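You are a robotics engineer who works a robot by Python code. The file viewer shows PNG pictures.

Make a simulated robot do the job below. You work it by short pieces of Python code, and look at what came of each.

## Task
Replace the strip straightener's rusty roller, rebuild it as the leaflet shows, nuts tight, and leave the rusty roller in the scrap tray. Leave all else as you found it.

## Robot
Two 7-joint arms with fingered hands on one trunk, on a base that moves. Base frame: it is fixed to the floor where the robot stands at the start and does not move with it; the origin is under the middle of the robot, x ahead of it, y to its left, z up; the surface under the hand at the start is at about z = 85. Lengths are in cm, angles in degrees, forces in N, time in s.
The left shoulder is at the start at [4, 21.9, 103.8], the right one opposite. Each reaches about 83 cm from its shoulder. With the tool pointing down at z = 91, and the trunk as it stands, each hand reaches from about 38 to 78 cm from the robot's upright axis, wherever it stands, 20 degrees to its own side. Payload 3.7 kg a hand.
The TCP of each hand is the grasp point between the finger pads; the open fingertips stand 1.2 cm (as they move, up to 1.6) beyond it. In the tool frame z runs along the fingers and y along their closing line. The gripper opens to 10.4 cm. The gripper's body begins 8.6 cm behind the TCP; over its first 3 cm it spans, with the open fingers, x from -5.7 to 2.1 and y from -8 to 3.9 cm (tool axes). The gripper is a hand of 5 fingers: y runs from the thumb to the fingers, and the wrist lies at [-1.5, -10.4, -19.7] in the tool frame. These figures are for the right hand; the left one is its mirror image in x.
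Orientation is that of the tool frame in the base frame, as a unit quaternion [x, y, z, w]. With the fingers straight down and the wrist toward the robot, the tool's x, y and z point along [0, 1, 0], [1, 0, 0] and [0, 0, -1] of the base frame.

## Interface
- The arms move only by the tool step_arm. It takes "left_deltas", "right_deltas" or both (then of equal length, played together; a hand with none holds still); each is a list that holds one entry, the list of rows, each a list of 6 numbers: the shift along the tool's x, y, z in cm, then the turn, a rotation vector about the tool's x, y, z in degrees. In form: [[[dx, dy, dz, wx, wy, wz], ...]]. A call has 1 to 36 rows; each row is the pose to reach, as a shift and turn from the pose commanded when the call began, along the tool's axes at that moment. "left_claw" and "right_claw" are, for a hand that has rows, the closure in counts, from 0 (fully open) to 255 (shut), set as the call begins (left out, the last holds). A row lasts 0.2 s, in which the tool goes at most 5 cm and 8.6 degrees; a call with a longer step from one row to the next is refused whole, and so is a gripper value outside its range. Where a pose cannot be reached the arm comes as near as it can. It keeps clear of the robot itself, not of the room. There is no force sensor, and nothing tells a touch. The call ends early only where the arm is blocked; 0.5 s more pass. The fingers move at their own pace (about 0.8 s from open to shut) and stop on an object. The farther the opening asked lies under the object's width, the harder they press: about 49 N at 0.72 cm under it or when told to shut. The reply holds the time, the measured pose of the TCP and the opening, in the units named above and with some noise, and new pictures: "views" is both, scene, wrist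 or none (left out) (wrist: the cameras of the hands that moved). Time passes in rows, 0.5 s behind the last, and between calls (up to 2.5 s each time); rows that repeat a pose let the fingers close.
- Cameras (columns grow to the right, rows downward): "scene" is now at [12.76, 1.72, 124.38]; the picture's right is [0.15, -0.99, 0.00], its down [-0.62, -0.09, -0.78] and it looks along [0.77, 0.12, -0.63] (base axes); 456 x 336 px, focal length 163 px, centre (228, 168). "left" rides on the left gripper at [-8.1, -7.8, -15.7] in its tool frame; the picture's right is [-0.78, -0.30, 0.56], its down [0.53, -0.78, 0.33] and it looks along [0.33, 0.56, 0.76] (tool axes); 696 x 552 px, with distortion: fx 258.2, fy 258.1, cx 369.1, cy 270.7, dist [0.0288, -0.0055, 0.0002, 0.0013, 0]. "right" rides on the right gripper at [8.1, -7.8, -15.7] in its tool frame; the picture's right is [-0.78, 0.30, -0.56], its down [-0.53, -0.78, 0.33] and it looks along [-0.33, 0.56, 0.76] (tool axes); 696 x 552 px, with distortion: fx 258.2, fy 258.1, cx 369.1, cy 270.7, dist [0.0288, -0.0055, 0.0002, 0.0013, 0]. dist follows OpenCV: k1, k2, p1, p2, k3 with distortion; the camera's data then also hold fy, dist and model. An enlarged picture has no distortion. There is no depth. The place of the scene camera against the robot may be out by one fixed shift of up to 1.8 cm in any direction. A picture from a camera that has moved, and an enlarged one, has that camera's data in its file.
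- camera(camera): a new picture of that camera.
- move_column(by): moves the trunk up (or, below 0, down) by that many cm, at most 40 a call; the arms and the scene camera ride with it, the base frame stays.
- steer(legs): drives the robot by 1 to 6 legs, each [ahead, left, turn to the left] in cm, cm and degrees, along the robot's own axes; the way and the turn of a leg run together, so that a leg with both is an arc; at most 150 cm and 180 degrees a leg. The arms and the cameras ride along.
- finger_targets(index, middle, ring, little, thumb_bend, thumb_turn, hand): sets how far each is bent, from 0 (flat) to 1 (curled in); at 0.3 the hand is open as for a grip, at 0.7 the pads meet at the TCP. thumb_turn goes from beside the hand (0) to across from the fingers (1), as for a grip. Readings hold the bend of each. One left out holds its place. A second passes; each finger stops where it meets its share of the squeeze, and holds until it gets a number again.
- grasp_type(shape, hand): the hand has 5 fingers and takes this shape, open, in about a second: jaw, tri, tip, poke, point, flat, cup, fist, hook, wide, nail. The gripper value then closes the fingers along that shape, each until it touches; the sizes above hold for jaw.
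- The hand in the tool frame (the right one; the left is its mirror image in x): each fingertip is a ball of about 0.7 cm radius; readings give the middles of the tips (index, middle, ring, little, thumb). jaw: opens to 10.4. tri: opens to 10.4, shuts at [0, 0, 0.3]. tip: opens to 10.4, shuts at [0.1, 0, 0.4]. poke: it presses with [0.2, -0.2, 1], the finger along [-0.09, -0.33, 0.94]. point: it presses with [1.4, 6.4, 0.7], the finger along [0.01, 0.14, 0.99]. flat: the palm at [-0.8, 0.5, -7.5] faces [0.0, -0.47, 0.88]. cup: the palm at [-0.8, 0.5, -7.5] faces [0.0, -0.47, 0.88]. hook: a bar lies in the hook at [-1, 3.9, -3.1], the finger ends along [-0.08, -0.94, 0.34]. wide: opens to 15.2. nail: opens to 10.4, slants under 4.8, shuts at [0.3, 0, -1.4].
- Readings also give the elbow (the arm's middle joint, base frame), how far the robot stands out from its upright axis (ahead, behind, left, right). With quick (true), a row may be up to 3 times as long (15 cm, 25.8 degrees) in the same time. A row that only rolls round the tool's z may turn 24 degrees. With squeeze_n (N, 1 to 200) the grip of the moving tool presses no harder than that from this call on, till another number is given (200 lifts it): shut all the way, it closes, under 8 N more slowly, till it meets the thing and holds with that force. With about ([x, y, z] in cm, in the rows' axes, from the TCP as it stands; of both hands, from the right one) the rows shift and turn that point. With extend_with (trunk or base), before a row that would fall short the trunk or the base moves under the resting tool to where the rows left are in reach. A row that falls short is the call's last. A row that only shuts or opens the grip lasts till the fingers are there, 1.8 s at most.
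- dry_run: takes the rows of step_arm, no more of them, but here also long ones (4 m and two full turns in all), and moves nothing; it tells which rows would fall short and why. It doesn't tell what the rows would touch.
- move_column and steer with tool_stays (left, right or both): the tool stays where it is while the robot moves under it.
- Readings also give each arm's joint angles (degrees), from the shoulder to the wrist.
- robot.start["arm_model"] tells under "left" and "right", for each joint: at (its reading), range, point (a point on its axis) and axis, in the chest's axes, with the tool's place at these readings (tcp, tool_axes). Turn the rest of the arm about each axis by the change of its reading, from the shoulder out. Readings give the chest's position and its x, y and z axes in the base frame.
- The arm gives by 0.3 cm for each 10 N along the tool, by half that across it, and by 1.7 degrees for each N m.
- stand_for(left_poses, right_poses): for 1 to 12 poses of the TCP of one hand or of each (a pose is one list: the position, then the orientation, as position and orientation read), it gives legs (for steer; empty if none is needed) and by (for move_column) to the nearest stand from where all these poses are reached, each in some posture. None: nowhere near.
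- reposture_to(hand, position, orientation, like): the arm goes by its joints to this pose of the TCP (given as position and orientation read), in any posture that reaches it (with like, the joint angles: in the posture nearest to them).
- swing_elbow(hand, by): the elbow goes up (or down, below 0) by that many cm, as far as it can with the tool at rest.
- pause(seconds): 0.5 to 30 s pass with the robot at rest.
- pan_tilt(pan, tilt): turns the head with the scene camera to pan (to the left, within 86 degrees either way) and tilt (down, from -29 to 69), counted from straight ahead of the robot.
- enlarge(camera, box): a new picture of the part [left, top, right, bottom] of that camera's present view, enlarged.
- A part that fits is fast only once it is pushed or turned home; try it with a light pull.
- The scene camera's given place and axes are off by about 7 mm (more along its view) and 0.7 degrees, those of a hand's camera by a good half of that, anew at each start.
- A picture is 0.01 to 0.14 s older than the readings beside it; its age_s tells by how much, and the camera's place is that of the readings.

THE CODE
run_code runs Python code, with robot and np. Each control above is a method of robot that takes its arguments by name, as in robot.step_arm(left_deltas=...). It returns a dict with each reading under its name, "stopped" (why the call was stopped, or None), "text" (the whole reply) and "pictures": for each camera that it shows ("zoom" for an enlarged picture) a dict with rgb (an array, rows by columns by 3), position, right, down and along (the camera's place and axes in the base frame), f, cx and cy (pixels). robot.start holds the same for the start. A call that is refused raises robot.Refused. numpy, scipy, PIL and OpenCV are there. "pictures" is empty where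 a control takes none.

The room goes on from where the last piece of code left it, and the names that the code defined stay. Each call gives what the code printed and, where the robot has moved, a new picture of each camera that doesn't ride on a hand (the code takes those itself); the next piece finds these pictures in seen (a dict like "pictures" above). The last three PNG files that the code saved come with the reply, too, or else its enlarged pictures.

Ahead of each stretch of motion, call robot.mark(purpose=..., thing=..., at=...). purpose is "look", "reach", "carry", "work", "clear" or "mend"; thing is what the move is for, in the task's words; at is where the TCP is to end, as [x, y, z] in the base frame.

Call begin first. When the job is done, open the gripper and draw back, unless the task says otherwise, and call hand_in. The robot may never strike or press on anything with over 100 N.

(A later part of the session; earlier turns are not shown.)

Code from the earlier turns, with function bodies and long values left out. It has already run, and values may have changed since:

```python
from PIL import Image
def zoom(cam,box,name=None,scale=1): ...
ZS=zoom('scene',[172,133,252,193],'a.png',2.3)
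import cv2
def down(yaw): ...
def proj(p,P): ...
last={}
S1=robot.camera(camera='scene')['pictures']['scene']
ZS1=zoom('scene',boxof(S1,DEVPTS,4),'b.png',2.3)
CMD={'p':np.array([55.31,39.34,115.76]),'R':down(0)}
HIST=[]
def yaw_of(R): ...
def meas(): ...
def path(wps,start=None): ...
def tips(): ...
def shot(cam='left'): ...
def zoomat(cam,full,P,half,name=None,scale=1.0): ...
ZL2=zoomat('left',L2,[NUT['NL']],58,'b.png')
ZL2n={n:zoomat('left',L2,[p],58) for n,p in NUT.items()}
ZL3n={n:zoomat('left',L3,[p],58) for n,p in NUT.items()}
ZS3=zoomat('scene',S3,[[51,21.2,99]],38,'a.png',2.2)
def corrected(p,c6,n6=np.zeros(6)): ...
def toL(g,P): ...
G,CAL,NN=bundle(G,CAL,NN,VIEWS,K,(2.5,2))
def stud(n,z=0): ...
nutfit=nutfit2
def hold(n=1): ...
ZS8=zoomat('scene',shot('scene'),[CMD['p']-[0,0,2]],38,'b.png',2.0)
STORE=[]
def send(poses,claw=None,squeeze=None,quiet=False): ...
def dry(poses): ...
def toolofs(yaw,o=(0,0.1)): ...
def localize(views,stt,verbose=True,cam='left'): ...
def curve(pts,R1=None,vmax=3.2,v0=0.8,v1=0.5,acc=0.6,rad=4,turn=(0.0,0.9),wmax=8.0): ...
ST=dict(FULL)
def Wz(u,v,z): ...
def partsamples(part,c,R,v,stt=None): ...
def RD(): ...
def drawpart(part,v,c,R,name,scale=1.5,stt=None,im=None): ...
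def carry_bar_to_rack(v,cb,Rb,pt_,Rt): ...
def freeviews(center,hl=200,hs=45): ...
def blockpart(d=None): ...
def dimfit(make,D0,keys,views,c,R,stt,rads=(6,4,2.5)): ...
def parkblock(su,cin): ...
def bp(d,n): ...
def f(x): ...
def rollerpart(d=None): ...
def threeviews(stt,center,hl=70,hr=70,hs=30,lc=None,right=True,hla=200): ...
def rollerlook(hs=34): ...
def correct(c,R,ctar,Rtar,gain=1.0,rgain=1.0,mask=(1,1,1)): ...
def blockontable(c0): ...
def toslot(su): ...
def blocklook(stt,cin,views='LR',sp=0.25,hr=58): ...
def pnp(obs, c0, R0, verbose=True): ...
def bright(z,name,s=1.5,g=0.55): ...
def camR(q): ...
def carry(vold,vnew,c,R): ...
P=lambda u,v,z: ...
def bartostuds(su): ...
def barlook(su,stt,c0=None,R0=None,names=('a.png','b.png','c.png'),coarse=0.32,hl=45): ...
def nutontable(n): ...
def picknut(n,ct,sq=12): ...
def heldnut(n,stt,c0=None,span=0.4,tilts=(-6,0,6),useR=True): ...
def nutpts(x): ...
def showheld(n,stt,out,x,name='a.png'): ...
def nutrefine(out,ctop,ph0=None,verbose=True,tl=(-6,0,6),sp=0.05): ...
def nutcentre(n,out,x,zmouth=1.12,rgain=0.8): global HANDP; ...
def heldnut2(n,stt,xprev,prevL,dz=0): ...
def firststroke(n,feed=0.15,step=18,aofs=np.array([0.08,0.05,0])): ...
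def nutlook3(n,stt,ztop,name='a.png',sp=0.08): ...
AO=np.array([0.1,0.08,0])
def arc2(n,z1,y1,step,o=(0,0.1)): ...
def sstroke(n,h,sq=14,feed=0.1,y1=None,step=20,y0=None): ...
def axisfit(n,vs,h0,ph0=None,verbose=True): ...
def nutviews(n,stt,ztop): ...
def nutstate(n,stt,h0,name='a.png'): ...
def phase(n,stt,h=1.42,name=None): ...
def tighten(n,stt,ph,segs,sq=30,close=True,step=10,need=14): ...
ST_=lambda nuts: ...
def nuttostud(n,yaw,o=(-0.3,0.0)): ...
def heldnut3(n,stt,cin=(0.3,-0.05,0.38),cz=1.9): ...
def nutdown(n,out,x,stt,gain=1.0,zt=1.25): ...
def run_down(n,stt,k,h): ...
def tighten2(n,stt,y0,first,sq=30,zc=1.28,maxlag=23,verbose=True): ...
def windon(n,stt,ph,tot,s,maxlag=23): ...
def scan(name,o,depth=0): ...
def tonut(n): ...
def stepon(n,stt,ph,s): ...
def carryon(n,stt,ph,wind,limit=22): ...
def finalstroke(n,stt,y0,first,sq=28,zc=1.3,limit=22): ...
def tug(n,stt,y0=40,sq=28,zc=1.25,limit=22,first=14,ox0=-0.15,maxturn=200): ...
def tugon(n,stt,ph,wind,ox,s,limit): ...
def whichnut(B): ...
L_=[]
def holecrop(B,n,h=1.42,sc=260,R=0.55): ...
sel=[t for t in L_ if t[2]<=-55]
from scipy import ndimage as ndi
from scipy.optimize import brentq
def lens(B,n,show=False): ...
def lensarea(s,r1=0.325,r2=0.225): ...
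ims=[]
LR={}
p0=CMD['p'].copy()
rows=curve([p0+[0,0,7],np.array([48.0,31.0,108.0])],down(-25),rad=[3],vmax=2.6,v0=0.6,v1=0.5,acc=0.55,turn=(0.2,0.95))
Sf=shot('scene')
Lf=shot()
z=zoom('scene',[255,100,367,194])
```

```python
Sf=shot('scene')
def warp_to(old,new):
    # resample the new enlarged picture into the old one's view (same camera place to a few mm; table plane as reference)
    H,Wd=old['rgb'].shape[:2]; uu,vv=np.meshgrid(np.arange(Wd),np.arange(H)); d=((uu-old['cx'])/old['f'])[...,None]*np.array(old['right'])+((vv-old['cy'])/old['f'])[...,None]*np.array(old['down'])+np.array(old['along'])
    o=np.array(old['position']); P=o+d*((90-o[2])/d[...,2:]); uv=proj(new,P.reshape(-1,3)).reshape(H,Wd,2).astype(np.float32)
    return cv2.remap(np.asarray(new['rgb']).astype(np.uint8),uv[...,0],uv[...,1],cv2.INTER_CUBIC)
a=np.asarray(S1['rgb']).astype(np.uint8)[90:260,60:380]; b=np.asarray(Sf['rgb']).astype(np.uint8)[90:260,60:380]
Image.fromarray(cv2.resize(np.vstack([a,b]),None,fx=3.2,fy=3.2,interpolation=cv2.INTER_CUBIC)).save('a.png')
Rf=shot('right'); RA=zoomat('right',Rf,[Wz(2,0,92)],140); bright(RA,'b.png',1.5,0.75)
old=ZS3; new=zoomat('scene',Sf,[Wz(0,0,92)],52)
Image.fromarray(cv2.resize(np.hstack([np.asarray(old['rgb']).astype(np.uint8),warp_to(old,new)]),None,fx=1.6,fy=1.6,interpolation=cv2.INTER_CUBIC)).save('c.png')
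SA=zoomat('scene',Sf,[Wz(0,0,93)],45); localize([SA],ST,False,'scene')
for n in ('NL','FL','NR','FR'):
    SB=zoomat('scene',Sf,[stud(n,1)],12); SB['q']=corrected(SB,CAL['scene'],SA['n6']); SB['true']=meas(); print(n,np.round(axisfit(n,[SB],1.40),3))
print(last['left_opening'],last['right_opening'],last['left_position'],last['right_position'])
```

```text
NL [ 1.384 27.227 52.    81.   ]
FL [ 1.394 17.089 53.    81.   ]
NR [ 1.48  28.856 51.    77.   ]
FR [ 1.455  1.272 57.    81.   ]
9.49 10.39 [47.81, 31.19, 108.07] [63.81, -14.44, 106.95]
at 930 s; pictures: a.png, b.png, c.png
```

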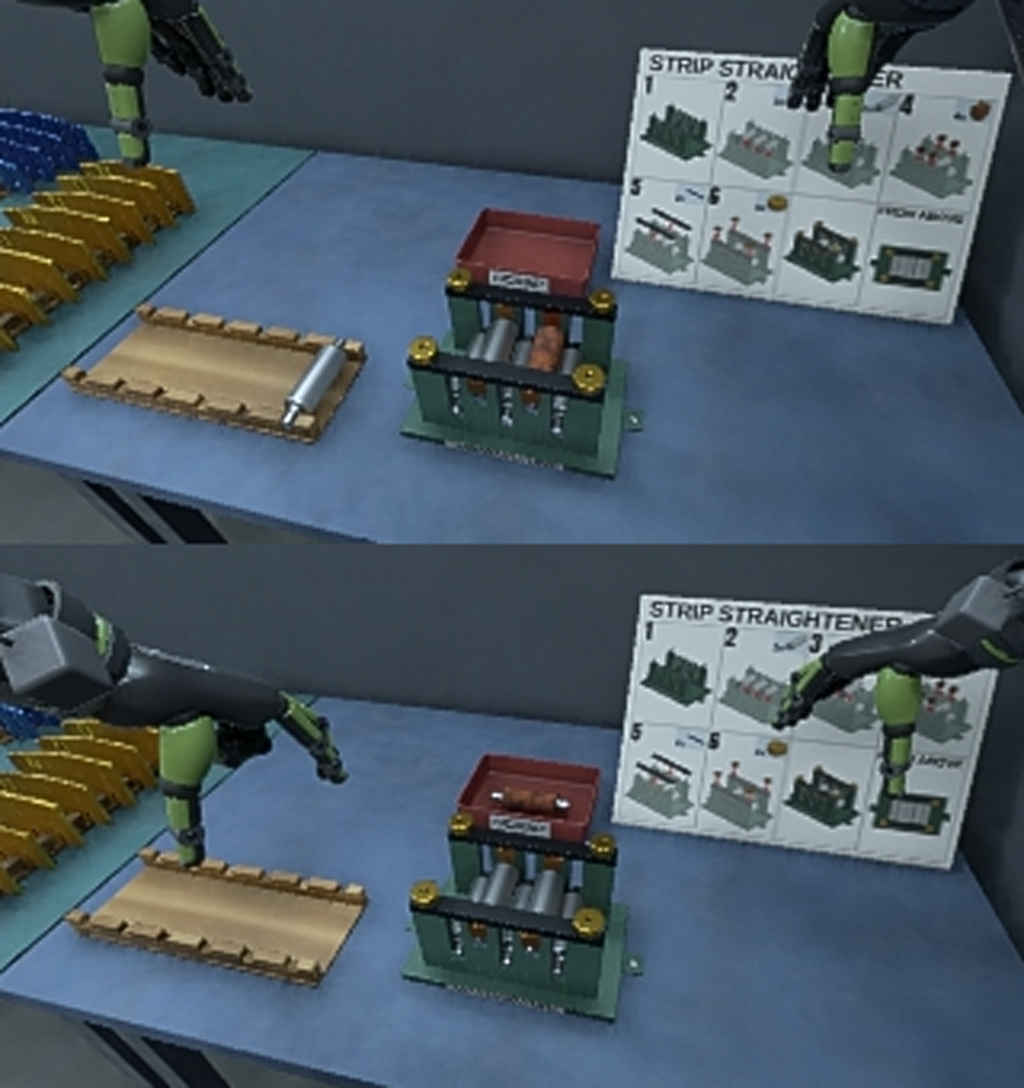

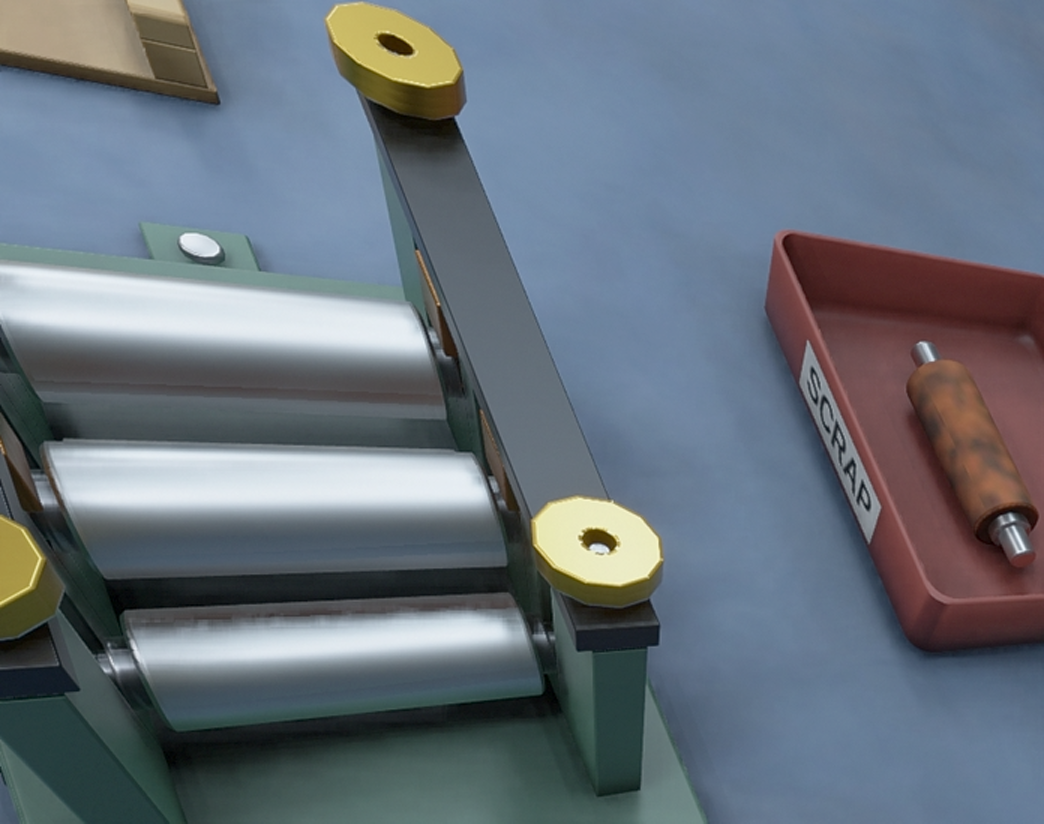

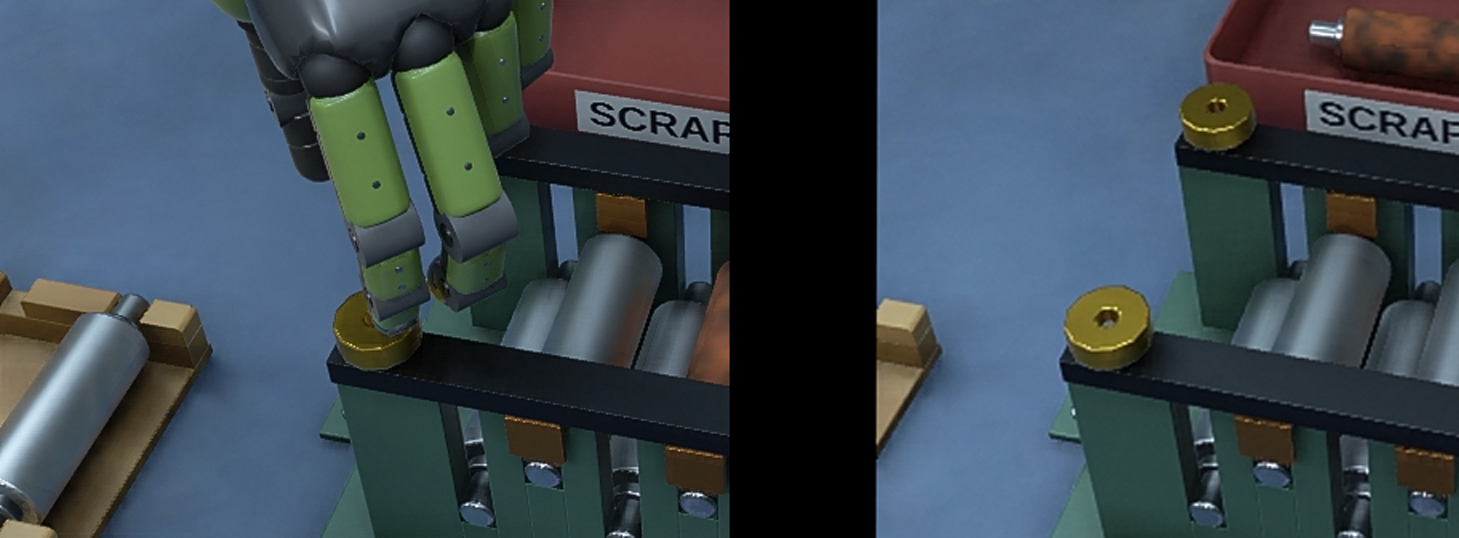

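```python
far=(np.array([48,31,108.]),down(-25))
for nm,old in (('ZS',ZS),('ZS1',ZS1),('ZS8',ZS8)):
    v=dict(old); v['cmd']=v['meas']=v['true']=far; v['tips']=tips()
    try:
        localize([v],ST,False,'scene'); v['true']=far
        print(nm,v['qual'],{n:np.round(axisfit(n,[v],1.42),3).tolist() for n in ('NL','FL','NR','FR') if 20<proj(v['q'],stud(n,1))[0,0]<436 and 20<proj(v['q'],stud(n,1))[0,1]<316})
    except Exception as e: print(nm,e)
v=zoomat('scene',Sf,[Wz(0,0,93)],49); localize([v],ST,False,'scene'); v['true']=far
print('now',v['qual'],{n:np.round(axisfit(n,[v],1.42),3).tolist() for n in ('NL','FL','NR','FR')})
Lf=shot(); A=zoomat('left',Lf,[Wz(0,0,93)],130); localize([A],ST,False)
ims=[]
for n in ('NL','FL','NR','FR'):
    B=zoomat('left',Lf,[stud(n,1)],30); B['q']=corrected(B,CAL['left'],A['n6']); B['true']=A['true']; print('hand camera',n,np.round(axisfit(n,[B],1.40),3)); ims.append(cv2.resize(np.asarray(B['rgb']).astype(np.uint8),(600,474)))
Image.fromarray(np.vstack([np.hstack(ims[:2]),np.hstack(ims[2:])])).save('a.png')
```

```text
ZS (523, 623) {'NL': [1.434, 3.686, 36.0, 83.0], 'FL': [1.456, 5.315, 37.0, 82.0], 'NR': [1.484, 2.532, 44.0, 81.0], 'FR': [1.448, 26.258, 37.0, 83.0]}
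ZS1 (572, 655) {'NL': [1.437, 22.693, 42.0, 80.0], 'FL': [1.425, 22.917, 41.0, 81.0], 'NR': [1.448, 1.295, 46.0, 79.0], 'FR': [1.437, 3.771, 38.0, 79.0]}
ZS8 (271, 322) {'NL': [1.578, 19.064, 34.0, 73.0], 'FL': [1.361, 1.426, 26.0, 74.0]}
now (565, 642) {'NL': [1.422, 22.555, 42.0, 80.0], 'FL': [1.378, 12.192, 42.0, 81.0], 'NR': [1.481, 23.063, 50.0, 78.0], 'FR': [1.436, 25.418, 44.0, 81.0]}
hand camera NL [ 1.39  29.177 56.    75.   ]
hand camera FL [ 1.402 13.652 61.    74.   ]
hand camera NR [ 1.447 24.223 64.    75.   ]
hand camera FR [ 1.428  1.191 60.    79.   ]
at 942 s; pictures: a.png
```

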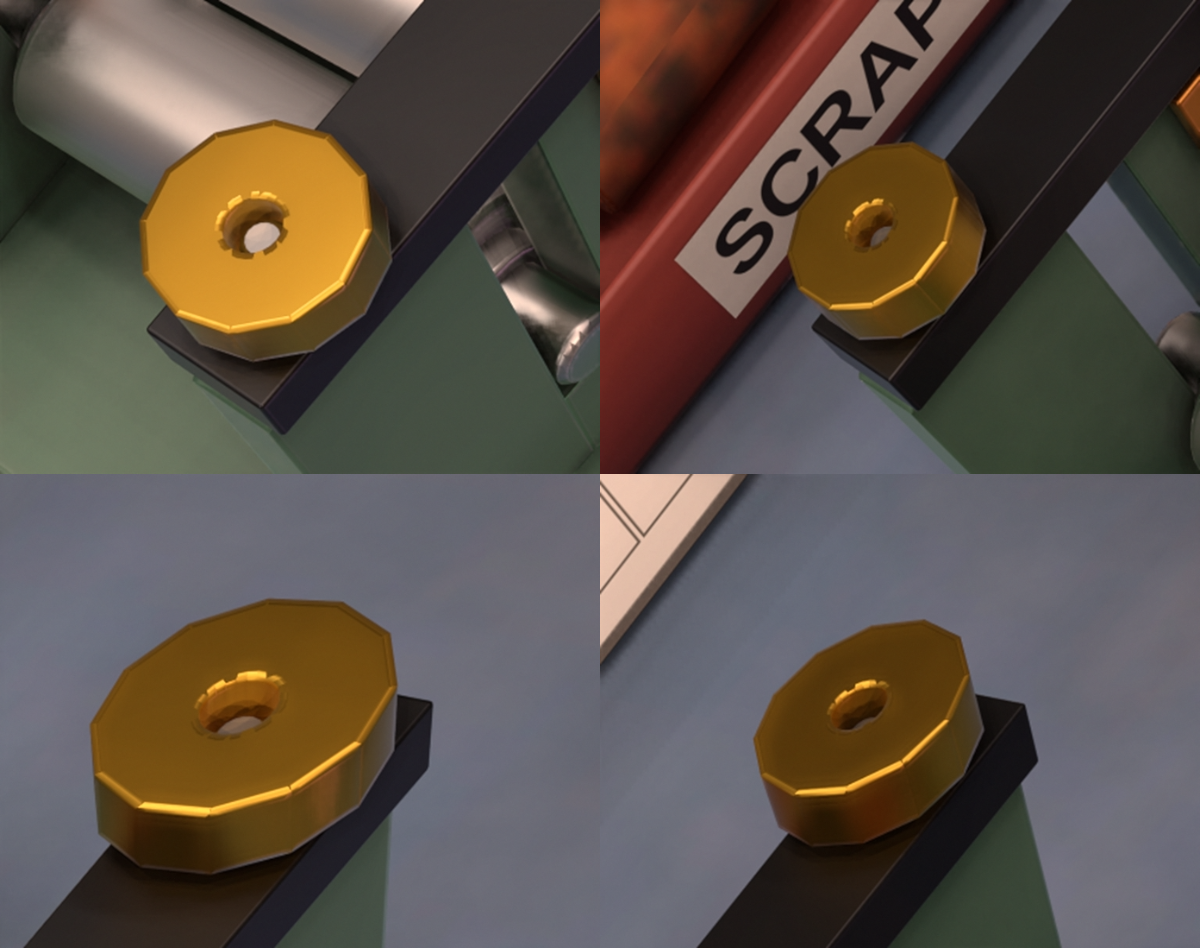

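```python
def crop2(v,n,q,sc=260,R=0.55):
    v=dict(v); v['q']=q; v['true']=far; v['tips']=tips(); v['nomask']=True
    x,Pw=nutfit([v],stud(n,1.40),verbose=False,rads=(22,12,5,2.5)); o=q['position']; c=x[:3]; d=c-o
    e1=np.r_[d[:2]/np.linalg.norm(d[:2]),0]; e2=np.cross([0,0,1],e1); g=np.arange(-R,R,1/sc)
    Pg=c+g[None,:,None]*(-e1)+g[:,None,None]*e2; uv=proj(q,Pg.reshape(-1,3)).reshape(len(g),len(g),2).astype(np.float32)
    im=cv2.remap(np.asarray(v['rgb']).astype(np.uint8),uv[...,0],uv[...,1],cv2.INTER_CUBIC); return im,np.linalg.norm(d[:2])/-d[2],x[3]%30
def lensw(im):
    f=ndi.gaussian_filter(im.astype(float),(1.5,1.0,0)); b=(f[...,2]/(f[...,0]+4))[135:152].mean(0); k=130+np.argmax(ndi.uniform_filter1d(b,15)[130:245]); hi=np.median(b[k-7:k+8]); lo=np.median(b[85:110]); th=0.5*(hi+lo)
    l=k
    while b[l]>th: l-=1
    r=k
    while r<284 and b[r]>th: r+=1
    return ((r-(th-b[r])/(b[r-1]-b[r]))-(l+(th-b[l])/(b[l+1]-b[l])))/260
rowsim=[]
orig2=dict(ZL2n,NL=ZL2)
now={n:zoomat('left',Lf,[stud(n,1)],58) for n in ('NL','FL','NR','FR')}
for nm,D in (('start',orig2),('start b',ZL3n),('now',now)):
    ims=[]
    for n in ('NL','FL','NR','FR'):
        v=D[n]; q=corrected(v,CAL['left'],A['n6']) if nm=='now' else v.get('q',corrected(v,CAL['left']))
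        try:
            im,tn,ph_=crop2(v,n,q); w=lensw(im); txt=f"{nm} {n} t{tn:.2f} w{w:.3f} d{(0.56-w)/tn:.3f}"; print(txt,'phase',round(ph_,1))
        except Exception as e: im=np.zeros((286,286,3),np.uint8); txt='fail'; print(nm,n,e)
        im=(255*(im/255.)**0.6).astype(np.uint8); cv2.putText(im,txt,(3,15),0,0.45,(0,255,255),1); ims.append(im)
    rowsim.append(np.hstack(ims))
Image.fromarray(np.vstack(rowsim)).save('a.png')
```

```text
start NL t0.48 w0.374 d0.390 phase 30.0
start FL t0.80 w0.254 d0.381 phase 0.3
start NR t0.96 w0.196 d0.380 phase 0.2
start FR t1.16 w0.154 d0.351 phase 29.2
start b NL t0.60 w0.037 d0.879 phase 27.7
start b FL t0.78 w0.000 d0.722 phase 0.0
start b NR t1.33 w0.300 d0.196 phase 29.7
start b FR t1.43 w0.168 d0.275 phase 0.0
now NL t0.55 w0.343 d0.393 phase 28.9
now FL t0.91 w0.210 d0.386 phase 15.0
now NR t0.91 w0.208 d0.386 phase 24.1
now FR t1.16 w0.132 d0.368 phase 2.7
at 944 s; pictures: a.png
```

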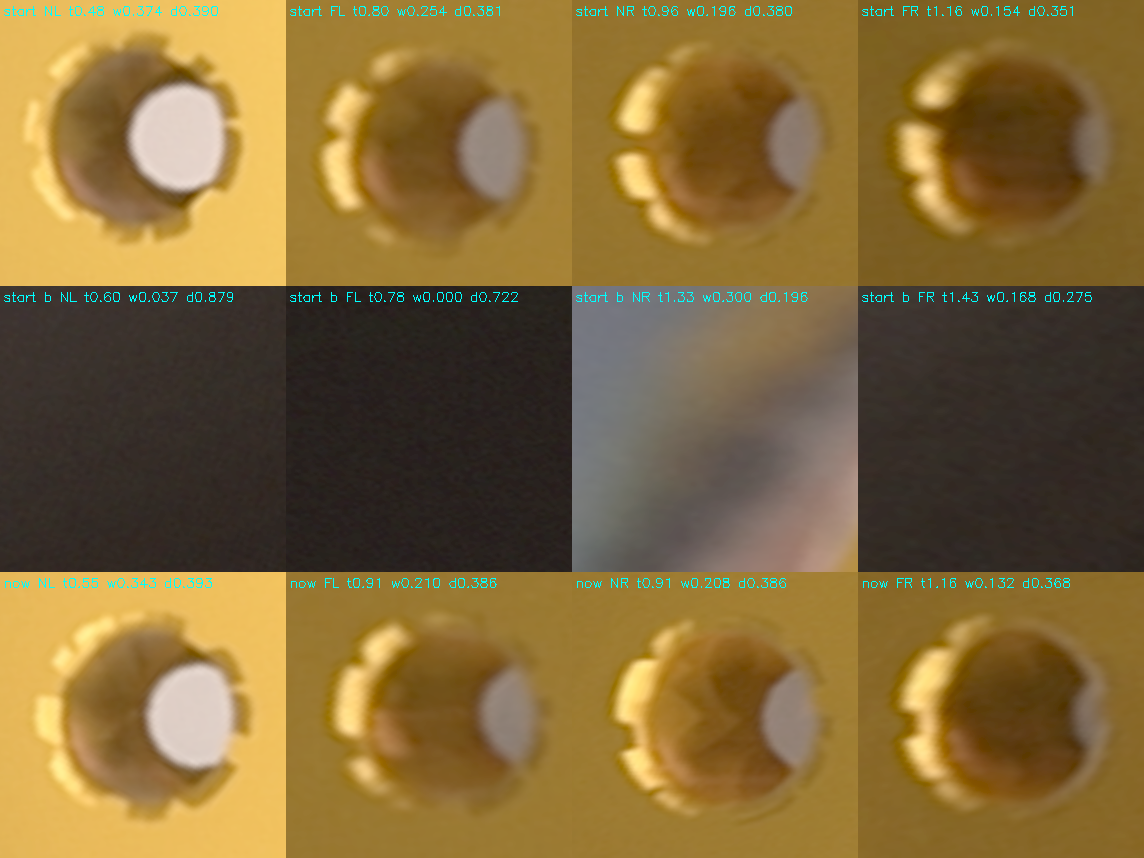

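```python
for i,h_ in enumerate(HIST):
    t=h_[4]['time_s']
    if 595<t<620 or 695<t<719 or 797<t<820 or 893<t<912:
        dr=(h_[3]*h_[1].inv()).as_rotvec(degrees=True); T=np.array(h_[4]['left_fingertips'])
        print(t,'yaw',round(yaw_of(h_[1]),1),'lag',dr.round(2),'dp tool',h_[1].inv().apply(h_[2]-h_[0]).round(2),'open',h_[4]['left_opening'],'x',T[[0,1,4],0].tolist(),h_[4]['left_bend'])
print(robot.start.keys())
```

```text
-0.01] open 4.03 x [-0.92, 0.92, -0.01] [0.55, 0.55, 0.95, 0.96, 0.55, 1.0]
616.6 yaw 25.0 lag [ 0.18  0.29 -0.19] dp tool [ 0.   -0.13  0.03] open 1.86 x [-0.92, 0.87, -0.02] [0.64, 0.65, 0.96, 0.97, 0.63, 1.0]
617.9 yaw 5.0 lag [-0.08  0.08 -0.22] dp tool [-0.17 -0.33 -0.1 ] open 1.36 x [-0.73, 1.3, -0.45] [0.63, 0.67, 1.0, 1.0, 0.63, 1.0]
619.1 yaw -15.0 lag [-0.06 -0.48 -0.27] dp tool [ 0.2   0.77 -0.12] open 0.71 x [-0.58, 0.77, 0.95] [0.7, 0.71, 1.0, 1.0, 0.7, 1.0]
695.4 yaw 62.0 lag [ 0.25  0.06 -0.24] dp tool [ 0.21 -0.02  0.14] open 1.81 x [-0.88, 0.93, -0.07] [0.65, 0.66, 0.96, 0.96, 0.6, 1.0]
697.3 yaw -38.0 lag [-0.11 -0.31 -0.3 ] dp tool [-0.03  0.12 -0.07] open 1.1 x [-0.84, 0.93, -0.13] [0.64, 0.66, 1.0, 1.0, 0.61, 1.0]
698.5 yaw -60.0 lag [-0.38 -0.34 -0.34] dp tool [ 0.05  0.1  -0.04] open 1.1 x [-0.93, 1.06, -0.23] [0.64, 0.67, 1.0, 1.0, 0.61, 1.0]
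699.5 yaw -72.3 lag [-0.55 -0.2  -0.31] dp tool [-0.04  0.21  0.03] open 1.13 x [-0.97, 0.49, 0.21] [0.66, 0.65, 1.0, 1.0, 0.62, 1.0]
700.5 yaw -84.3 lag [-0.31 -0.59 -0.17] dp tool [0.09 0.17 0.09] open 1.14 x [-1.08, 0.58, -0.2] [0.65, 0.66, 1.0, 1.0, 0.6, 1.0]
701.3 yaw -94.3 lag [-0.25 -0.45  0.2 ] dp tool [0.17 0.21 0.07] open 1.14 x [-0.89, 0.76, -0.38] [0.65, 0.67, 1.0, 1.0, 0.6, 0.99]
704.3 yaw 35.0 lag [-0.21 -0.15 -0.13] dp tool [ 0.15 -0.09  0.11] open 4.06 x [-0.93, 0.91, -0.01] [0.55, 0.54, 0.95, 0.96, 0.54, 1.0]
706.4 yaw 35.0 lag [-0.3   0.16 -0.13] dp tool [ 0.16 -0.47  0.05] open 1.64 x [-0.93, 0.91, -0.05] [0.63, 0.66, 1.0, 1.0, 0.63, 1.0]
707.5 yaw 19.0 lag [-0.28  0.2  -0.04] dp tool [-0.   -0.49  0.05] open 1.58 x [-1.15, 1.06, -0.27] [0.64, 0.66, 1.0, 1.0, 0.63, 1.0]
708.2 yaw 11.0 lag [0.22 0.27 0.28] dp tool [ 0.02 -0.47  0.05] open 1.6 x [-1.15, 1.06, -0.49] [0.64, 0.67, 1.0, 1.0, 0.63, 0.99]
709.1 yaw 4.0 lag [-0.16 -0.17  0.13] dp tool [-0.32 -0.18  0.19] open 1.62 x [-0.71, 1.02, -0.46] [0.64, 0.65, 1.0, 1.0, 0.63, 1.0]
710.0 yaw -3.0 lag [-0.4   0.25  0.08] dp tool [-0.37 -0.16  0.2 ] open 1.63 x [-0.73, 1.02, -0.34] [0.65, 0.65, 1.0, 1.0, 0.63, 1.0]
710.9 yaw -10.0 lag [-0.24  0.1   0.34] dp tool [-0.6  -0.45  0.06] open 1.57 x [-1.06, 1.01, 0.23] [0.68, 0.63, 1.0, 1.0, 0.63, 1.0]
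713.0 yaw 28.0 lag [-0.2   0.12  0.25] dp tool [-0.05 -0.26  0.09] open 4.16 x [-0.84, 0.9, 0.0] [0.55, 0.55, 0.95, 0.96, 0.53, 1.0]
714.7 yaw 28.0 lag [0.   0.   0.15] dp tool [-0.08 -0.3   0.1 ] open 1.96 x [-0.84, 0.86, 0.01] [0.64, 0.65, 0.99, 1.0, 0.62, 1.0]
715.8 yaw 10.0 lag [ 0.09 -0.07  0.07] dp tool [-0.01 -0.22  0.09] open 1.44 x [-0.8, 0.92, -0.48] [0.63, 0.68, 1.0, 1.0, 0.62, 0.99]
716.7 yaw 4.0 lag [ 0.16  0.01 -0.03] dp tool [-0.11 -0.22  0.06] open 1.44 x [-0.85, 1.13, -0.37] [0.63, 0.67, 1.0, 1.0, 0.62, 1.0]
717.6 yaw -2.0 lag [-0.24 -0.08  0.38] dp tool [-0.15 -0.24  0.05] open 1.33 x [-1.39, 1.04, -0.13] [0.67, 0.66, 1.0, 1.0, 0.62, 1.0]
718.5 yaw -8.0 lag [-0.8   0.22 -0.51] dp tool [-1.04 -0.49  0.2 ] open 1.3 x [-0.57, 0.7, 0.34] [0.74, 0.6, 1.0, 1.0, 0.63, 1.0]
797.4 yaw 60.0 lag [ 0.17  0.19 -0.27] dp tool [ 0.03 -0.17  0.19] open 1.73 x [-0.88, 1.03, -0.04] [0.65, 0.66, 0.99, 1.0, 0.62, 1.0]
799.3 yaw -30.0 lag [-0.14 -0.21  0.  ] dp tool [ 0.02 -0.15  0.07] open 1.51 x [-0.92, 0.83, 0.12] [0.64, 0.64, 1.0, 1.0, 0.62, 1.0]
800.3 yaw -51.0 lag [-0.07 -0.15  0.04] dp tool [-0.04 -0.01  0.02] open 1.57 x [-0.89, 0.87, 0.12] [0.64, 0.65, 1.0, 1.0, 0.62, 1.0]
801.3 yaw -68.9 lag [-0.25  0.07 -0.11] dp tool [-0.03  0.02  0.03] open 1.59 x [-0.86, 0.87, 0.01] [0.65, 0.65, 1.0, 1.0, 0.62, 1.0]
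802.4 yaw -88.4 lag [-0.11 -0.12  0.01] dp tool [ 0.1  -0.01  0.1 ] open 1.45 x [-0.81, 1.12, -0.04] [0.63, 0.68, 1.0, 1.0, 0.62, 1.0]
803.3 yaw -104.3 lag [-0.37 -0.18  0.33] dp tool [ 0.22 -0.15  0.13] open 1.45 x [-0.82, 1.12, 0.03] [0.63, 0.68, 1.0, 1.0, 0.63, 1.0]
806.7 yaw 50.0 lag [0.04 0.11 0.01] dp tool [ 0.   -0.09 -0.11] open 4.07 x [-0.96, 0.87, -0.01] [0.55, 0.55, 0.95, 0.96, 0.54, 1.0]
808.4 yaw 50.0 lag [ 0.07 -0.15 -0.13] dp tool [ 0.1  -0.09 -0.06] open 1.38 x [-0.89, 0.48, 0.06] [0.65, 0.65, 0.98, 0.99, 0.61, 1.0]
809.5 yaw 29.0 lag [ 0.22  0.14 -0.08] dp tool [ 0.29 -0.33 -0.16] open 1.26 x [-0.97, 1.02, -0.51] [0.63, 0.7, 1.0, 1.0, 0.62, 0.99]
810.4 yaw 18.0 lag [-0.05  0.32  0.23] dp tool [ 0.42 -0.11  0.09] open 1.21 x [-0.97, 0.86, -0.04] [0.63, 0.7, 1.0, 1.0, 0.61, 1.0]
811.7 yaw 0.9 lag [ 0.33 -0.48  0.72] dp tool [ 0.35  0.59 -0.05] open 0.01 x [-0.92, 0.9, 0.89] [0.69, 0.7, 1.0, 1.0, 0.72, 1.0]
813.3 yaw 0.9 lag [-0.    0.16 -0.09] dp tool [-0.01 -0.08  0.16] open 3.91 x [-0.84, 0.9, 0.02] [0.54, 0.55, 0.95, 0.96, 0.54, 1.0]
814.3 yaw 28.0 lag [0.   0.   0.15] dp tool [ 0.03 -0.21  0.13] open 3.86 x [-0.84, 0.9, 0.02] [0.54, 0.55, 0.95, 0.96, 0.55, 1.0]
815.8 yaw 28.0 lag [ 0.    0.   -0.26] dp tool [-0.1  -0.26  0.07] open 1.54 x [-0.94, 1.37, 0.17] [0.64, 0.69, 0.98, 0.99, 0.62, 1.0]
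816.8 yaw 13.0 lag [-0.13  0.39  0.49] dp tool [ 0.36 -0.12  0.01] open 1.3 x [-0.76, 1.09, -0.37] [0.63, 0.7, 1.0, 1.0, 0.61, 0.99]
817.7 yaw 3.5 lag [0.15 0.33 0.62] dp tool [ 0.61 -0.12  0.12] open 1.27 x [-0.76, 1.15, -0.65] [0.63, 0.7, 1.0, 1.0, 0.61, 0.99]
818.3 yaw -1.5 lag [0.16 0.16 1.17] dp tool [ 0.71 -0.15  0.12] open 1.21 x [-0.95, 1.04, -0.42] [0.63, 0.7, 1.0, 1.0, 0.61, 1.0]
818.9 yaw -6.5 lag [-0.33 -0.14  0.65] dp tool [0.61 0.42 0.04] open 1.05 x [-0.83, 0.88, 1.03] [0.7, 0.69, 1.0, 1.0, 0.68, 1.0]
893.9 yaw -10.0 lag [ 0.05 -0.41 -0.39] dp tool [0.32 0.02 0.08] open 1.28 x [-0.79, 0.81, 0.18] [0.64, 0.69, 1.0, 1.0, 0.62, 1.0]
895.0 yaw -25.3 lag [-0.3  -0.6  -0.32] dp tool [ 0.17  0.08 -0.08] open 1.27 x [-0.79, 0.81, 0.18] [0.64, 0.69, 1.0, 1.0, 0.62, 1.0]
896.0 yaw -39.9 lag [-0.07 -0.66 -0.09] dp tool [0.34 0.19 0.04] open 1.24 x [-1.08, 0.88, 0.29] [0.64, 0.69, 1.0, 1.0, 0.62, 1.0]
896.9 yaw -48.4 lag [-0.16 -0.55 -0.16] dp tool [0.38 0.21 0.03] open 1.17 x [-1.29, 0.71, 0.42] [0.65, 0.67, 1.0, 1.0, 0.62, 1.0]
899.6 yaw 40.0 lag [-0.15 -0.06  0.2 ] dp tool [ 0.05 -0.11 -0.06] open 3.94 x [-0.99, 0.85, 0.0] [0.54, 0.55, 0.95, 0.96, 0.56, 1.0]
901.3 yaw 40.0 lag [-0.21  0.1  -0.16] dp tool [-0.02 -0.29  0.08] open 1.64 x [-0.85, 0.93, -0.14] [0.65, 0.63, 0.99, 1.0, 0.64, 1.0]
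902.2 yaw 26.0 lag [ 0.1  -0.06 -0.27] dp tool [-0.04 -0.27  0.09] open 1.58 x [-0.84, 0.93, -0.31] [0.65, 0.64, 1.0, 1.0, 0.64, 1.0]
904.2 yaw 12.0 lag [-0.23 -0.11  0.02] dp tool [-0.21 -0.26  0.03] open 1.55 x [-0.84, 0.93, 0.07] [0.65, 0.63, 1.0, 1.0, 0.64, 1.0]
905.2 yaw -2.0 lag [-0.32  0.33 -0.27] dp tool [-0.33 -0.14  0.16] open 1.54 x [-0.84, 0.93, 0.07] [0.65, 0.63, 1.0, 1.0, 0.64, 1.0]
906.0 yaw -16.0 lag [-0.09 -0.07 -0.01] dp tool [-0.31 -0.16  0.  ] open 1.47 x [-1.06, 0.57, 0.08] [0.66, 0.63, 1.0, 1.0, 0.64, 1.0]
906.8 yaw -30.0 lag [-0.36 -0.07  0.41] dp tool [-0.2  -0.07  0.08] open 1.49 x [-0.98, 0.62, -0.4] [0.65, 0.63, 1.0, 1.0, 0.64, 1.0]
907.6 yaw -40.6 lag [-0.2   0.16  0.41] dp tool [-0.09 -0.05  0.08] open 1.54 x [-0.91, 0.71, -0.27] [0.63, 0.64, 1.0, 1.0, 0.64, 1.0]
908.1 yaw -45.6 lag [-0.21 -0.09  0.53] dp tool [ 0.12 -0.03  0.08] open 1.54 x [-1.01, 0.71, -0.27] [0.63, 0.65, 1.0, 1.0, 0.64, 1.0]
908.6 yaw -51.6 lag [-0.43 -0.15  0.83] dp tool [ 0.27 -0.01  0.08] open 1.54 x [-1.01, 0.71, -0.27] [0.63, 0.64, 1.0, 1.0, 0.63, 1.0]
909.5 yaw -56.9 lag [-0.15 -0.28  0.68] dp tool [ 0.33 -0.01  0.07] open 1.53 x [-1.01, 0.71, -0.17] [0.63, 0.64, 1.0, 1.0, 0.63, 1.0]
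910.8 yaw -62.8 lag [ 0.03  0.36 -0.01] dp tool [-0.41 -0.07  0.  ] open 1.54 x [-0.86, 0.28, 0.37] [0.71, 0.62, 1.0, 1.0, 0.64, 1.0]
dict_keys(['stopped', 'text', 'time_s', 'left_position', 'left_orientation', 'left_opening', 'left_shape', 'left_bend', 'left_fingertips', 'left_joint angles', 'left_elbow', 'right_position', 'right_orientation', 'right_opening', 'right_shape', 'right_bend', 'right_fingertips', 'right_joint angles', 'right_elbow', 'trunk travel left (down, up)', 'robot x, y, heading', 'stands out', 'chest position', 'chest axes', 'head pan, tilt', 'pictures', 'arm_model'])
at 944 s; pictures: none, as the robot has not moved
```

```python
STF=ST_(['NL','FL','NR','FR']); G['phNL']=28.9; G['phNR']=24.1; CUR=STF
def goover(n,y0=35,zc=1.24,claw=None,lift=True):
    tgt=np.r_[stud(n)[:2],G['zb']+zc]+AO+toolofs(y0,(-0.08,0.05))
    robot.mark(purpose='reach',thing='nut',at=[float(v) for v in tgt])
    pts=([CMD['p']+[0,0,3.4]] if lift else [])+[tgt+[0,0,3.4 if lift else 5],tgt]
    rows=curve(pts,down(y0),rad=[1.4,1.4] if lift else [3],vmax=2.6,v0=0.7,v1=0.4,acc=0.55,turn=(0.1,0.85)); t=dry(rows); assert t.startswith('every'),t
    send(rows+rows[-1:],claw=claw,quiet=True)
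def lookct(n):
    p2,yt,ct=phase(n,STF,name='a.png'); dr=(meas()[1]*CMD['R'].inv()).as_rotvec(degrees=True)[2]; return p2,ct,dr
def tug2(n,sq=45,maxturn=75):
    ph,ct,dr0=lookct(n); print('open: phase',round(ph,1),'nut in tool',ct.round(2),'yaw lag',round(dr0,2)); ph0=ph
    e=np.array([ct[0]-0.02,ct[1]+0.08,0]); robot.mark(purpose='work',thing='nut',at=[float(v) for v in CMD['p']])
    if np.linalg.norm(e)>0.13: send([(CMD['p']+CMD['R'].apply(e),CMD['R'])],quiet=True)
    send(hold(1),claw=255,squeeze=sq,quiet=True)
    o=CMD['R'].inv().apply(np.r_[CMD['p'][:2]-stud(n)[:2]-AO[:2],0]); st=dict(n=n,ph=ph,o=o[:2].copy(),o0=o[:2].copy(),wind=0,tot=0,hand=0,dr0=dr0)
    p2,ct,dr=lookct(n); print('shut: phase',round(p2,1),ct.round(2),round(dr,2),last['left_opening'],tips()[[0,1,4]].tolist()); st['ct']=ct
    return tug2on(st,15,maxturn)
def tug2on(st,s,maxturn=75,lim=27):
    n=st['n']
    while True:
        st['o'][0]=np.clip(st['o'][0]+0.45*(st['ct'][0]-0.02),st['o0'][0]-0.3,st['o0'][0]+0.3)
        y0=yaw_of(CMD['R']); d=s
        send([(np.r_[stud(n)[:2],CMD['p'][2]]+AO+toolofs(y0-d*t,st['o']),down(y0-d*t)) for t in ((0.5,1) if d>8 else (1,))],quiet=True)
        p2,ct,dr=lookct(n); mv=(st['ph']-p2+4)%30-4; st['tot']+=mv; st['hand']+=d; st['wind']=max(0,st['wind']+d-mv); T=tips(); st['ct']=ct
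        print(f"yaw {y0-d:.0f} phase {p2:.1f} moved {mv:.1f}/{d:.0f} total {st['tot']:.1f} wind {st['wind']:.1f} yawlag {dr:.2f} open {last['left_opening']} ox {st['o'][0]:.2f} nut",ct.round(2),'tips',T[[0,1,4]].tolist()); st['ph']=p2
        if T[4][1]>-1.0 or T[0][1]<1.0 or T[4][0]-ct[0]>0.45 or abs(ct[0])>0.45: print('near a slip'); break
        if st['wind']>=lim and mv<2.5: print('stalled'); break
        if st['wind']>=lim+4 or st['hand']>=maxturn: break
        s=float(np.clip(lim-2-st['wind'],5,8))
    return st
goover('NL',claw=152,lift=False)
st=tug2('NL')
```

```text
open: phase 28.5 nut in tool [ 0.16 -0.02 -0.11] yaw lag 0.13
shut: phase 0.8 [-0.17 -0.21 -0.12] -0.03 1.77 [[-0.61, 1.61, 0.47], [0.91, 1.34, 0.31], [-0.09, -1.67, 0.28]]
time_s: 950.4
left_position: [51.03, 22.39, 97.16]
left_orientation: [0.568, 0.823, 0.004, 0.001]
left_opening: 0.47
left_shape: tri
left_bend: [0.71, 0.71, 1.0, 1.0, 0.71, 1.0]
left_fingertips: [[-0.67, 0.56, 0.23], [0.88, 0.74, 0.08], [2.46, -0.7, -6.32], [3.6, -0.55, -7.0], [0.4, 0.39, -0.29]]
left_joint angles: [125.2, 42.0, -121.9, 130.7, 68.1, -79.1, 109.8]
left_elbow: [32.94, 45.93, 127.12]
right_position: [64.09, -14.34, 106.95]
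right_orientation: [0.461, 0.887, 0.011, 0.01]
right_opening: 10.39
right_shape: jaw
right_bend: [0.3, 0.3, 0.3, 0.3, 0.3, 0.97]
right_fingertips: [[0.57, 5.8, 0.24], [-1.05, 5.82, 0.39], [-2.75, 5.84, -0.01], [-4.34, 5.76, -1.99], [0.06, -5.93, 0.23]]
right_joint angles: [65.3, 24.2, -18.1, 92.1, 53.7, -106.4, -2.1]
right_elbow: [39.31, -29.82, 103.18]
left joints allow a turn about the tool's z of: [250.0, -100.0]
trunk travel left (down, up): [-37.3, 9.8]
robot x, y, heading: [7.63, 4.08, 0.3]
stands out: [64.0, 35.9, 49.8, 41.1]
chest position: [8.61, 4.59, 113.6]
chest axes: [[1.0, 0.0025, -0.0044], [-0.0025, 1.0, -0.0042], [0.0044, 0.0043, 1.0]]
head pan, tilt: [8.6, 38.8]
Traceback (most recent call last):
  File "code199", line 33, in <module>
    st=tug2('NL')
  File "code199", line 18, in tug2
    return tug2on(st,15,maxturn)
  File "code199", line 24, in tug2on
    send([(np.r_[stud(n)[:2],CMD['p'][2]]+AO+toolofs(y0-d*t,st['o']),down(y0-d*t)) for t in ((0.5,1) if d>8 else (1,))],quiet=True)
    ~~~~^^^^^^^^^^^^^^^^^^^^^^^^^^^^^^^^^^^^^^^^^^^^^^^^^^^^^^^^^^^^^^^^^^^^^^^^^^^^^^^^^^^^^^^^^^^^^^^^^^^^^^^^^^^^^^^^^^^^^^^^^^^
  File "code46", line 25, in send
    print(r['text']); raise RuntimeError('far from the commanded pose')
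                      ^^^^^^^^^^^^^^^^^^^^^^^^^^^^^^^^^^^^^^^^^^^^^^^^^
RuntimeError: far from the commanded pose
at 950 s; pictures: scene, a.png
```

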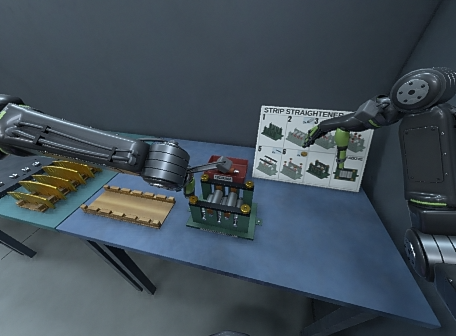

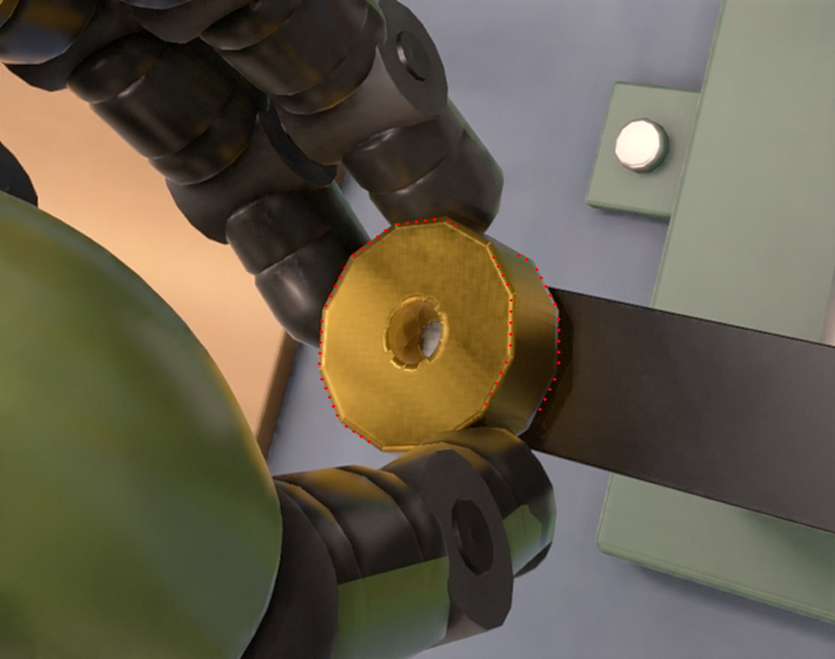

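```python
print(CMD['p'],yaw_of(CMD['R']))
p2,ct,dr=lookct('NL'); print('phase',p2,ct.round(2),dr)
Sf=shot('scene'); z=zoomat('scene',Sf,[stud('NL',1.2)],16); bright(z,'b.png',2,0.7)
p,R=meas(); print('tips off the stud',(toL(G,p+R.apply(tips()))-toL(G,stud('NL'))).round(2))
```

```text
[50.624 21.238 97.232] 19.99999999999999
phase 28.8042947647006 [-0.96 -1.1  -0.4 ] 0.7763828644571191
tips off the stud [[ 1.32  0.91  0.94]
 [ 0.84  2.4   1.1 ]
 [-1.17  3.19  7.49]
 [-1.52  4.28  8.17]
 [ 0.72  1.81  1.46]]
at 950 s; pictures: a.png, b.png
```

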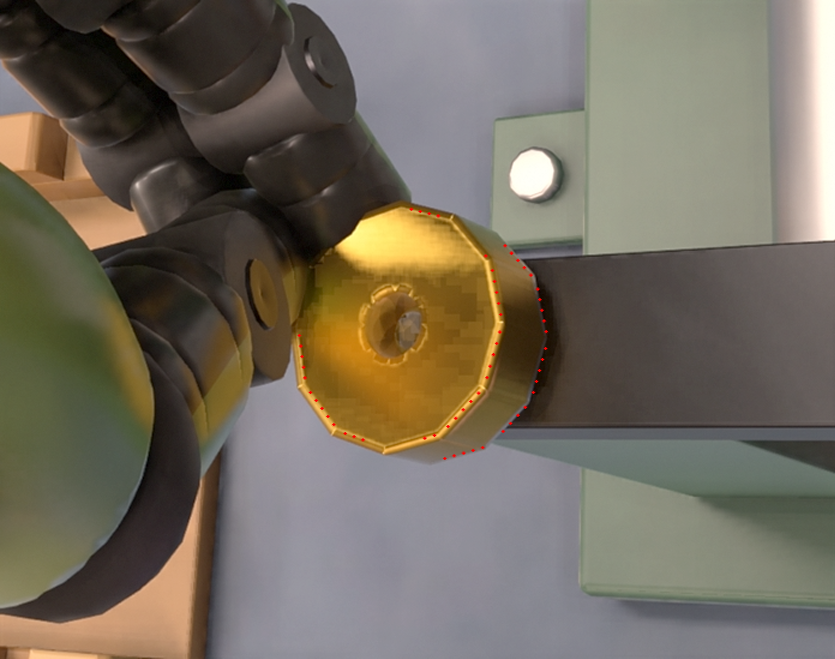

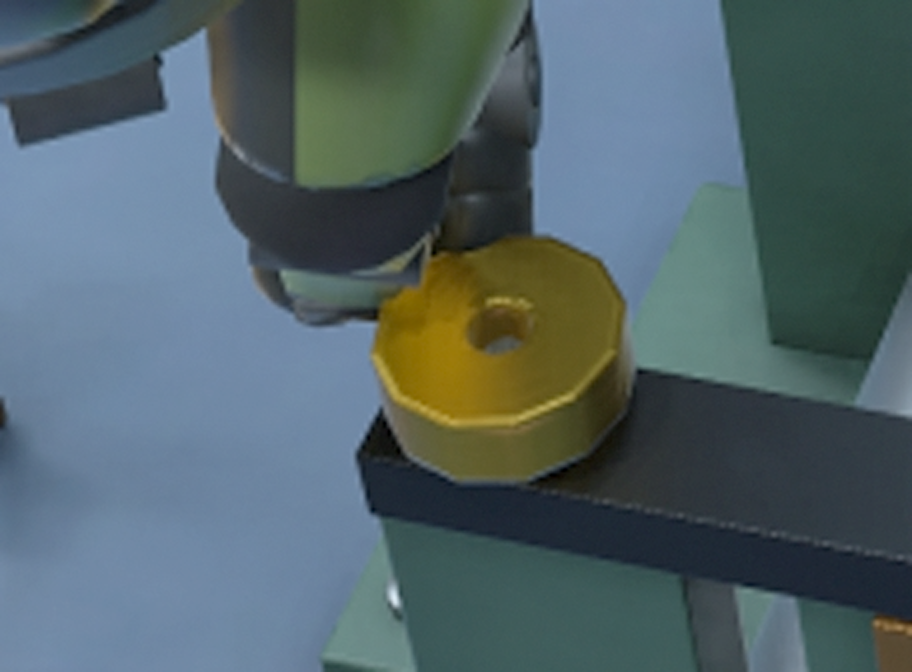

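```python
robot.mark(purpose='mend',thing='nut',at=[float(v) for v in stud('NL',1.24)])
Rn=CMD['R']; p=np.array([51.1,22.5,97.5])
send([(p,Rn),(p+[0.1,0.15,1.0],Rn),(p+[0.1,0.15,2.0],Rn)],claw=255,squeeze=4,quiet=True); print(tips()[[0,1,4]].tolist(),last['chest position'])
tgt=np.r_[stud('NL')[:2],G['zb']+1.24]+AO+toolofs(10,(-0.08,0.05))
send(path([(tgt+[0,0,2.4],down(10),0.45)]),claw=152,quiet=True); send(hold(1),quiet=True) if last['left_opening']<3.5 else None
print(last['left_opening'],tips()[[0,1,4]].tolist())
assert tips()[4][1]<-2.3
send([(tgt+[0,0,z],down(10)) for z in (1.5,0.6,0,0)],quiet=True)
ph,ct,dr0=lookct('NL'); print('open: phase',round(ph,1),'nut in tool',ct.round(2),'yaw lag',round(dr0,2))
```

```text
[[-0.66, 0.29, 0.42], [0.93, 0.37, 0.44], [0.21, -0.02, -0.04]] [8.26, 4.12, 113.68]
4.26 [[-0.77, 2.8, 0.29], [0.84, 2.75, 0.35], [0.03, -2.9, 0.24]]
open: phase 29.3 nut in tool [ 0.01 -0.1  -0.03] yaw lag -0.18
at 954 s; pictures: scene, a.png
```

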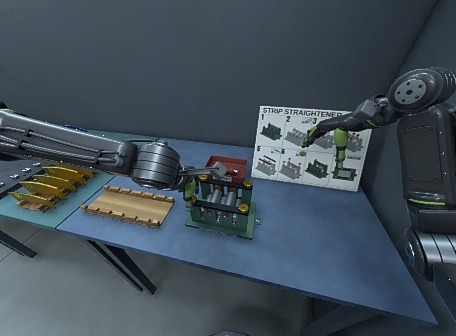

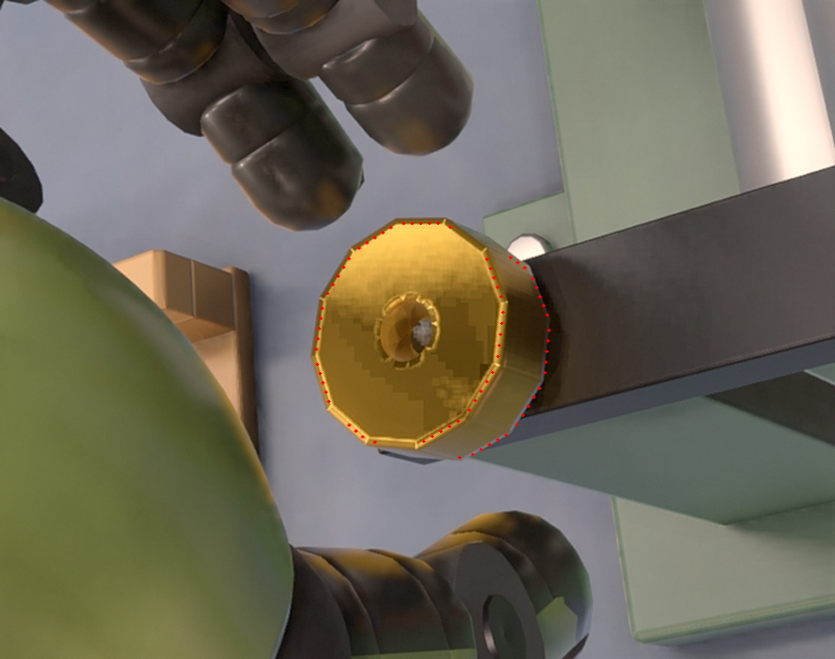

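```python
def tug3(n,ph,sq=27,first=10):
    robot.mark(purpose='work',thing='nut',at=[float(v) for v in CMD['p']])
    send(hold(1),claw=255,squeeze=sq,quiet=True)
    o=CMD['R'].inv().apply(np.r_[CMD['p'][:2]-stud(n)[:2]-AO[:2],0]); st=dict(n=n,ph=ph,o=o[:2].copy(),o0=o[:2].copy(),wind=0,tot=0,hand=0)
    p2,ct,dr=lookct(n); print('shut: phase',round(p2,1),ct.round(2),round(dr,2),last['left_opening'],tips()[[0,1,4]].tolist()); st['ct']=ct
    return tug2on(st,first,70)
st=tug3('NL',ph)
```

```text
shut: phase 29.0 [-0.03 -0.15 -0.15] -0.18 2.05 [[-0.89, 1.5, 0.27], [0.88, 1.4, 0.36], [-0.01, -1.72, 0.18]]
yaw 0 phase 29.9 moved -0.6/10 total -0.6 wind 10.6 yawlag 0.00 open 1.85 ox -0.10 nut [-0.26  0.11 -0.29] tips [[-0.8, 1.57, 0.33], [0.88, 1.4, 0.36], [-0.26, -1.7, 0.23]]
yaw -8 phase 27.9 moved 2.0/8 total 1.4 wind 16.6 yawlag 0.62 open 1.67 ox -0.23 nut [-0.26 -0.08 -0.24] tips [[-0.8, 1.57, 0.33], [0.93, 1.32, 0.3], [-0.5, -1.74, 0.15]]
yaw -16 phase 25.4 moved 2.5/8 total 3.9 wind 22.1 yawlag 0.40 open 1.67 ox -0.36 nut [-0.14 -0.24 -0.19] tips [[-0.8, 1.57, 0.33], [1.0, 1.34, 0.28], [-0.36, -1.56, 0.16]]
yaw -21 phase 21.1 moved 4.4/5 total 8.2 wind 22.8 yawlag 0.80 open 1.67 ox -0.38 nut [-0.13  0.05 -0.3 ] tips [[-0.94, 1.5, 0.3], [1.08, 1.2, 0.27], [-0.36, -1.56, 0.16]]
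yaw -26 phase 16.3 moved 4.7/5 total 13.0 wind 23.0 yawlag 0.68 open 1.67 ox -0.38 nut [0.07 0.04 0.05] tips [[-0.94, 1.5, 0.3], [1.03, 1.33, 0.33], [-0.36, -1.56, 0.16]]
yaw -31 phase 13.0 moved 3.4/5 total 16.3 wind 24.7 yawlag 0.33 open 1.59 ox -0.36 nut [ 0.21 -0.2  -0.21] tips [[-0.77, 1.2, 0.32], [0.88, 1.61, 0.38], [-0.02, -1.68, 0.22]]
yaw -36 phase 11.3 moved 1.6/5 total 18.0 wind 28.0 yawlag -0.25 open 1.45 ox -0.27 nut [ 0.83 -0.1  -0.15] tips [[-0.84, 0.73, 0.14], [0.57, 1.68, 0.43], [0.2, -1.2, 0.06]]
near a slip
at 960 s; pictures: scene, a.png
```

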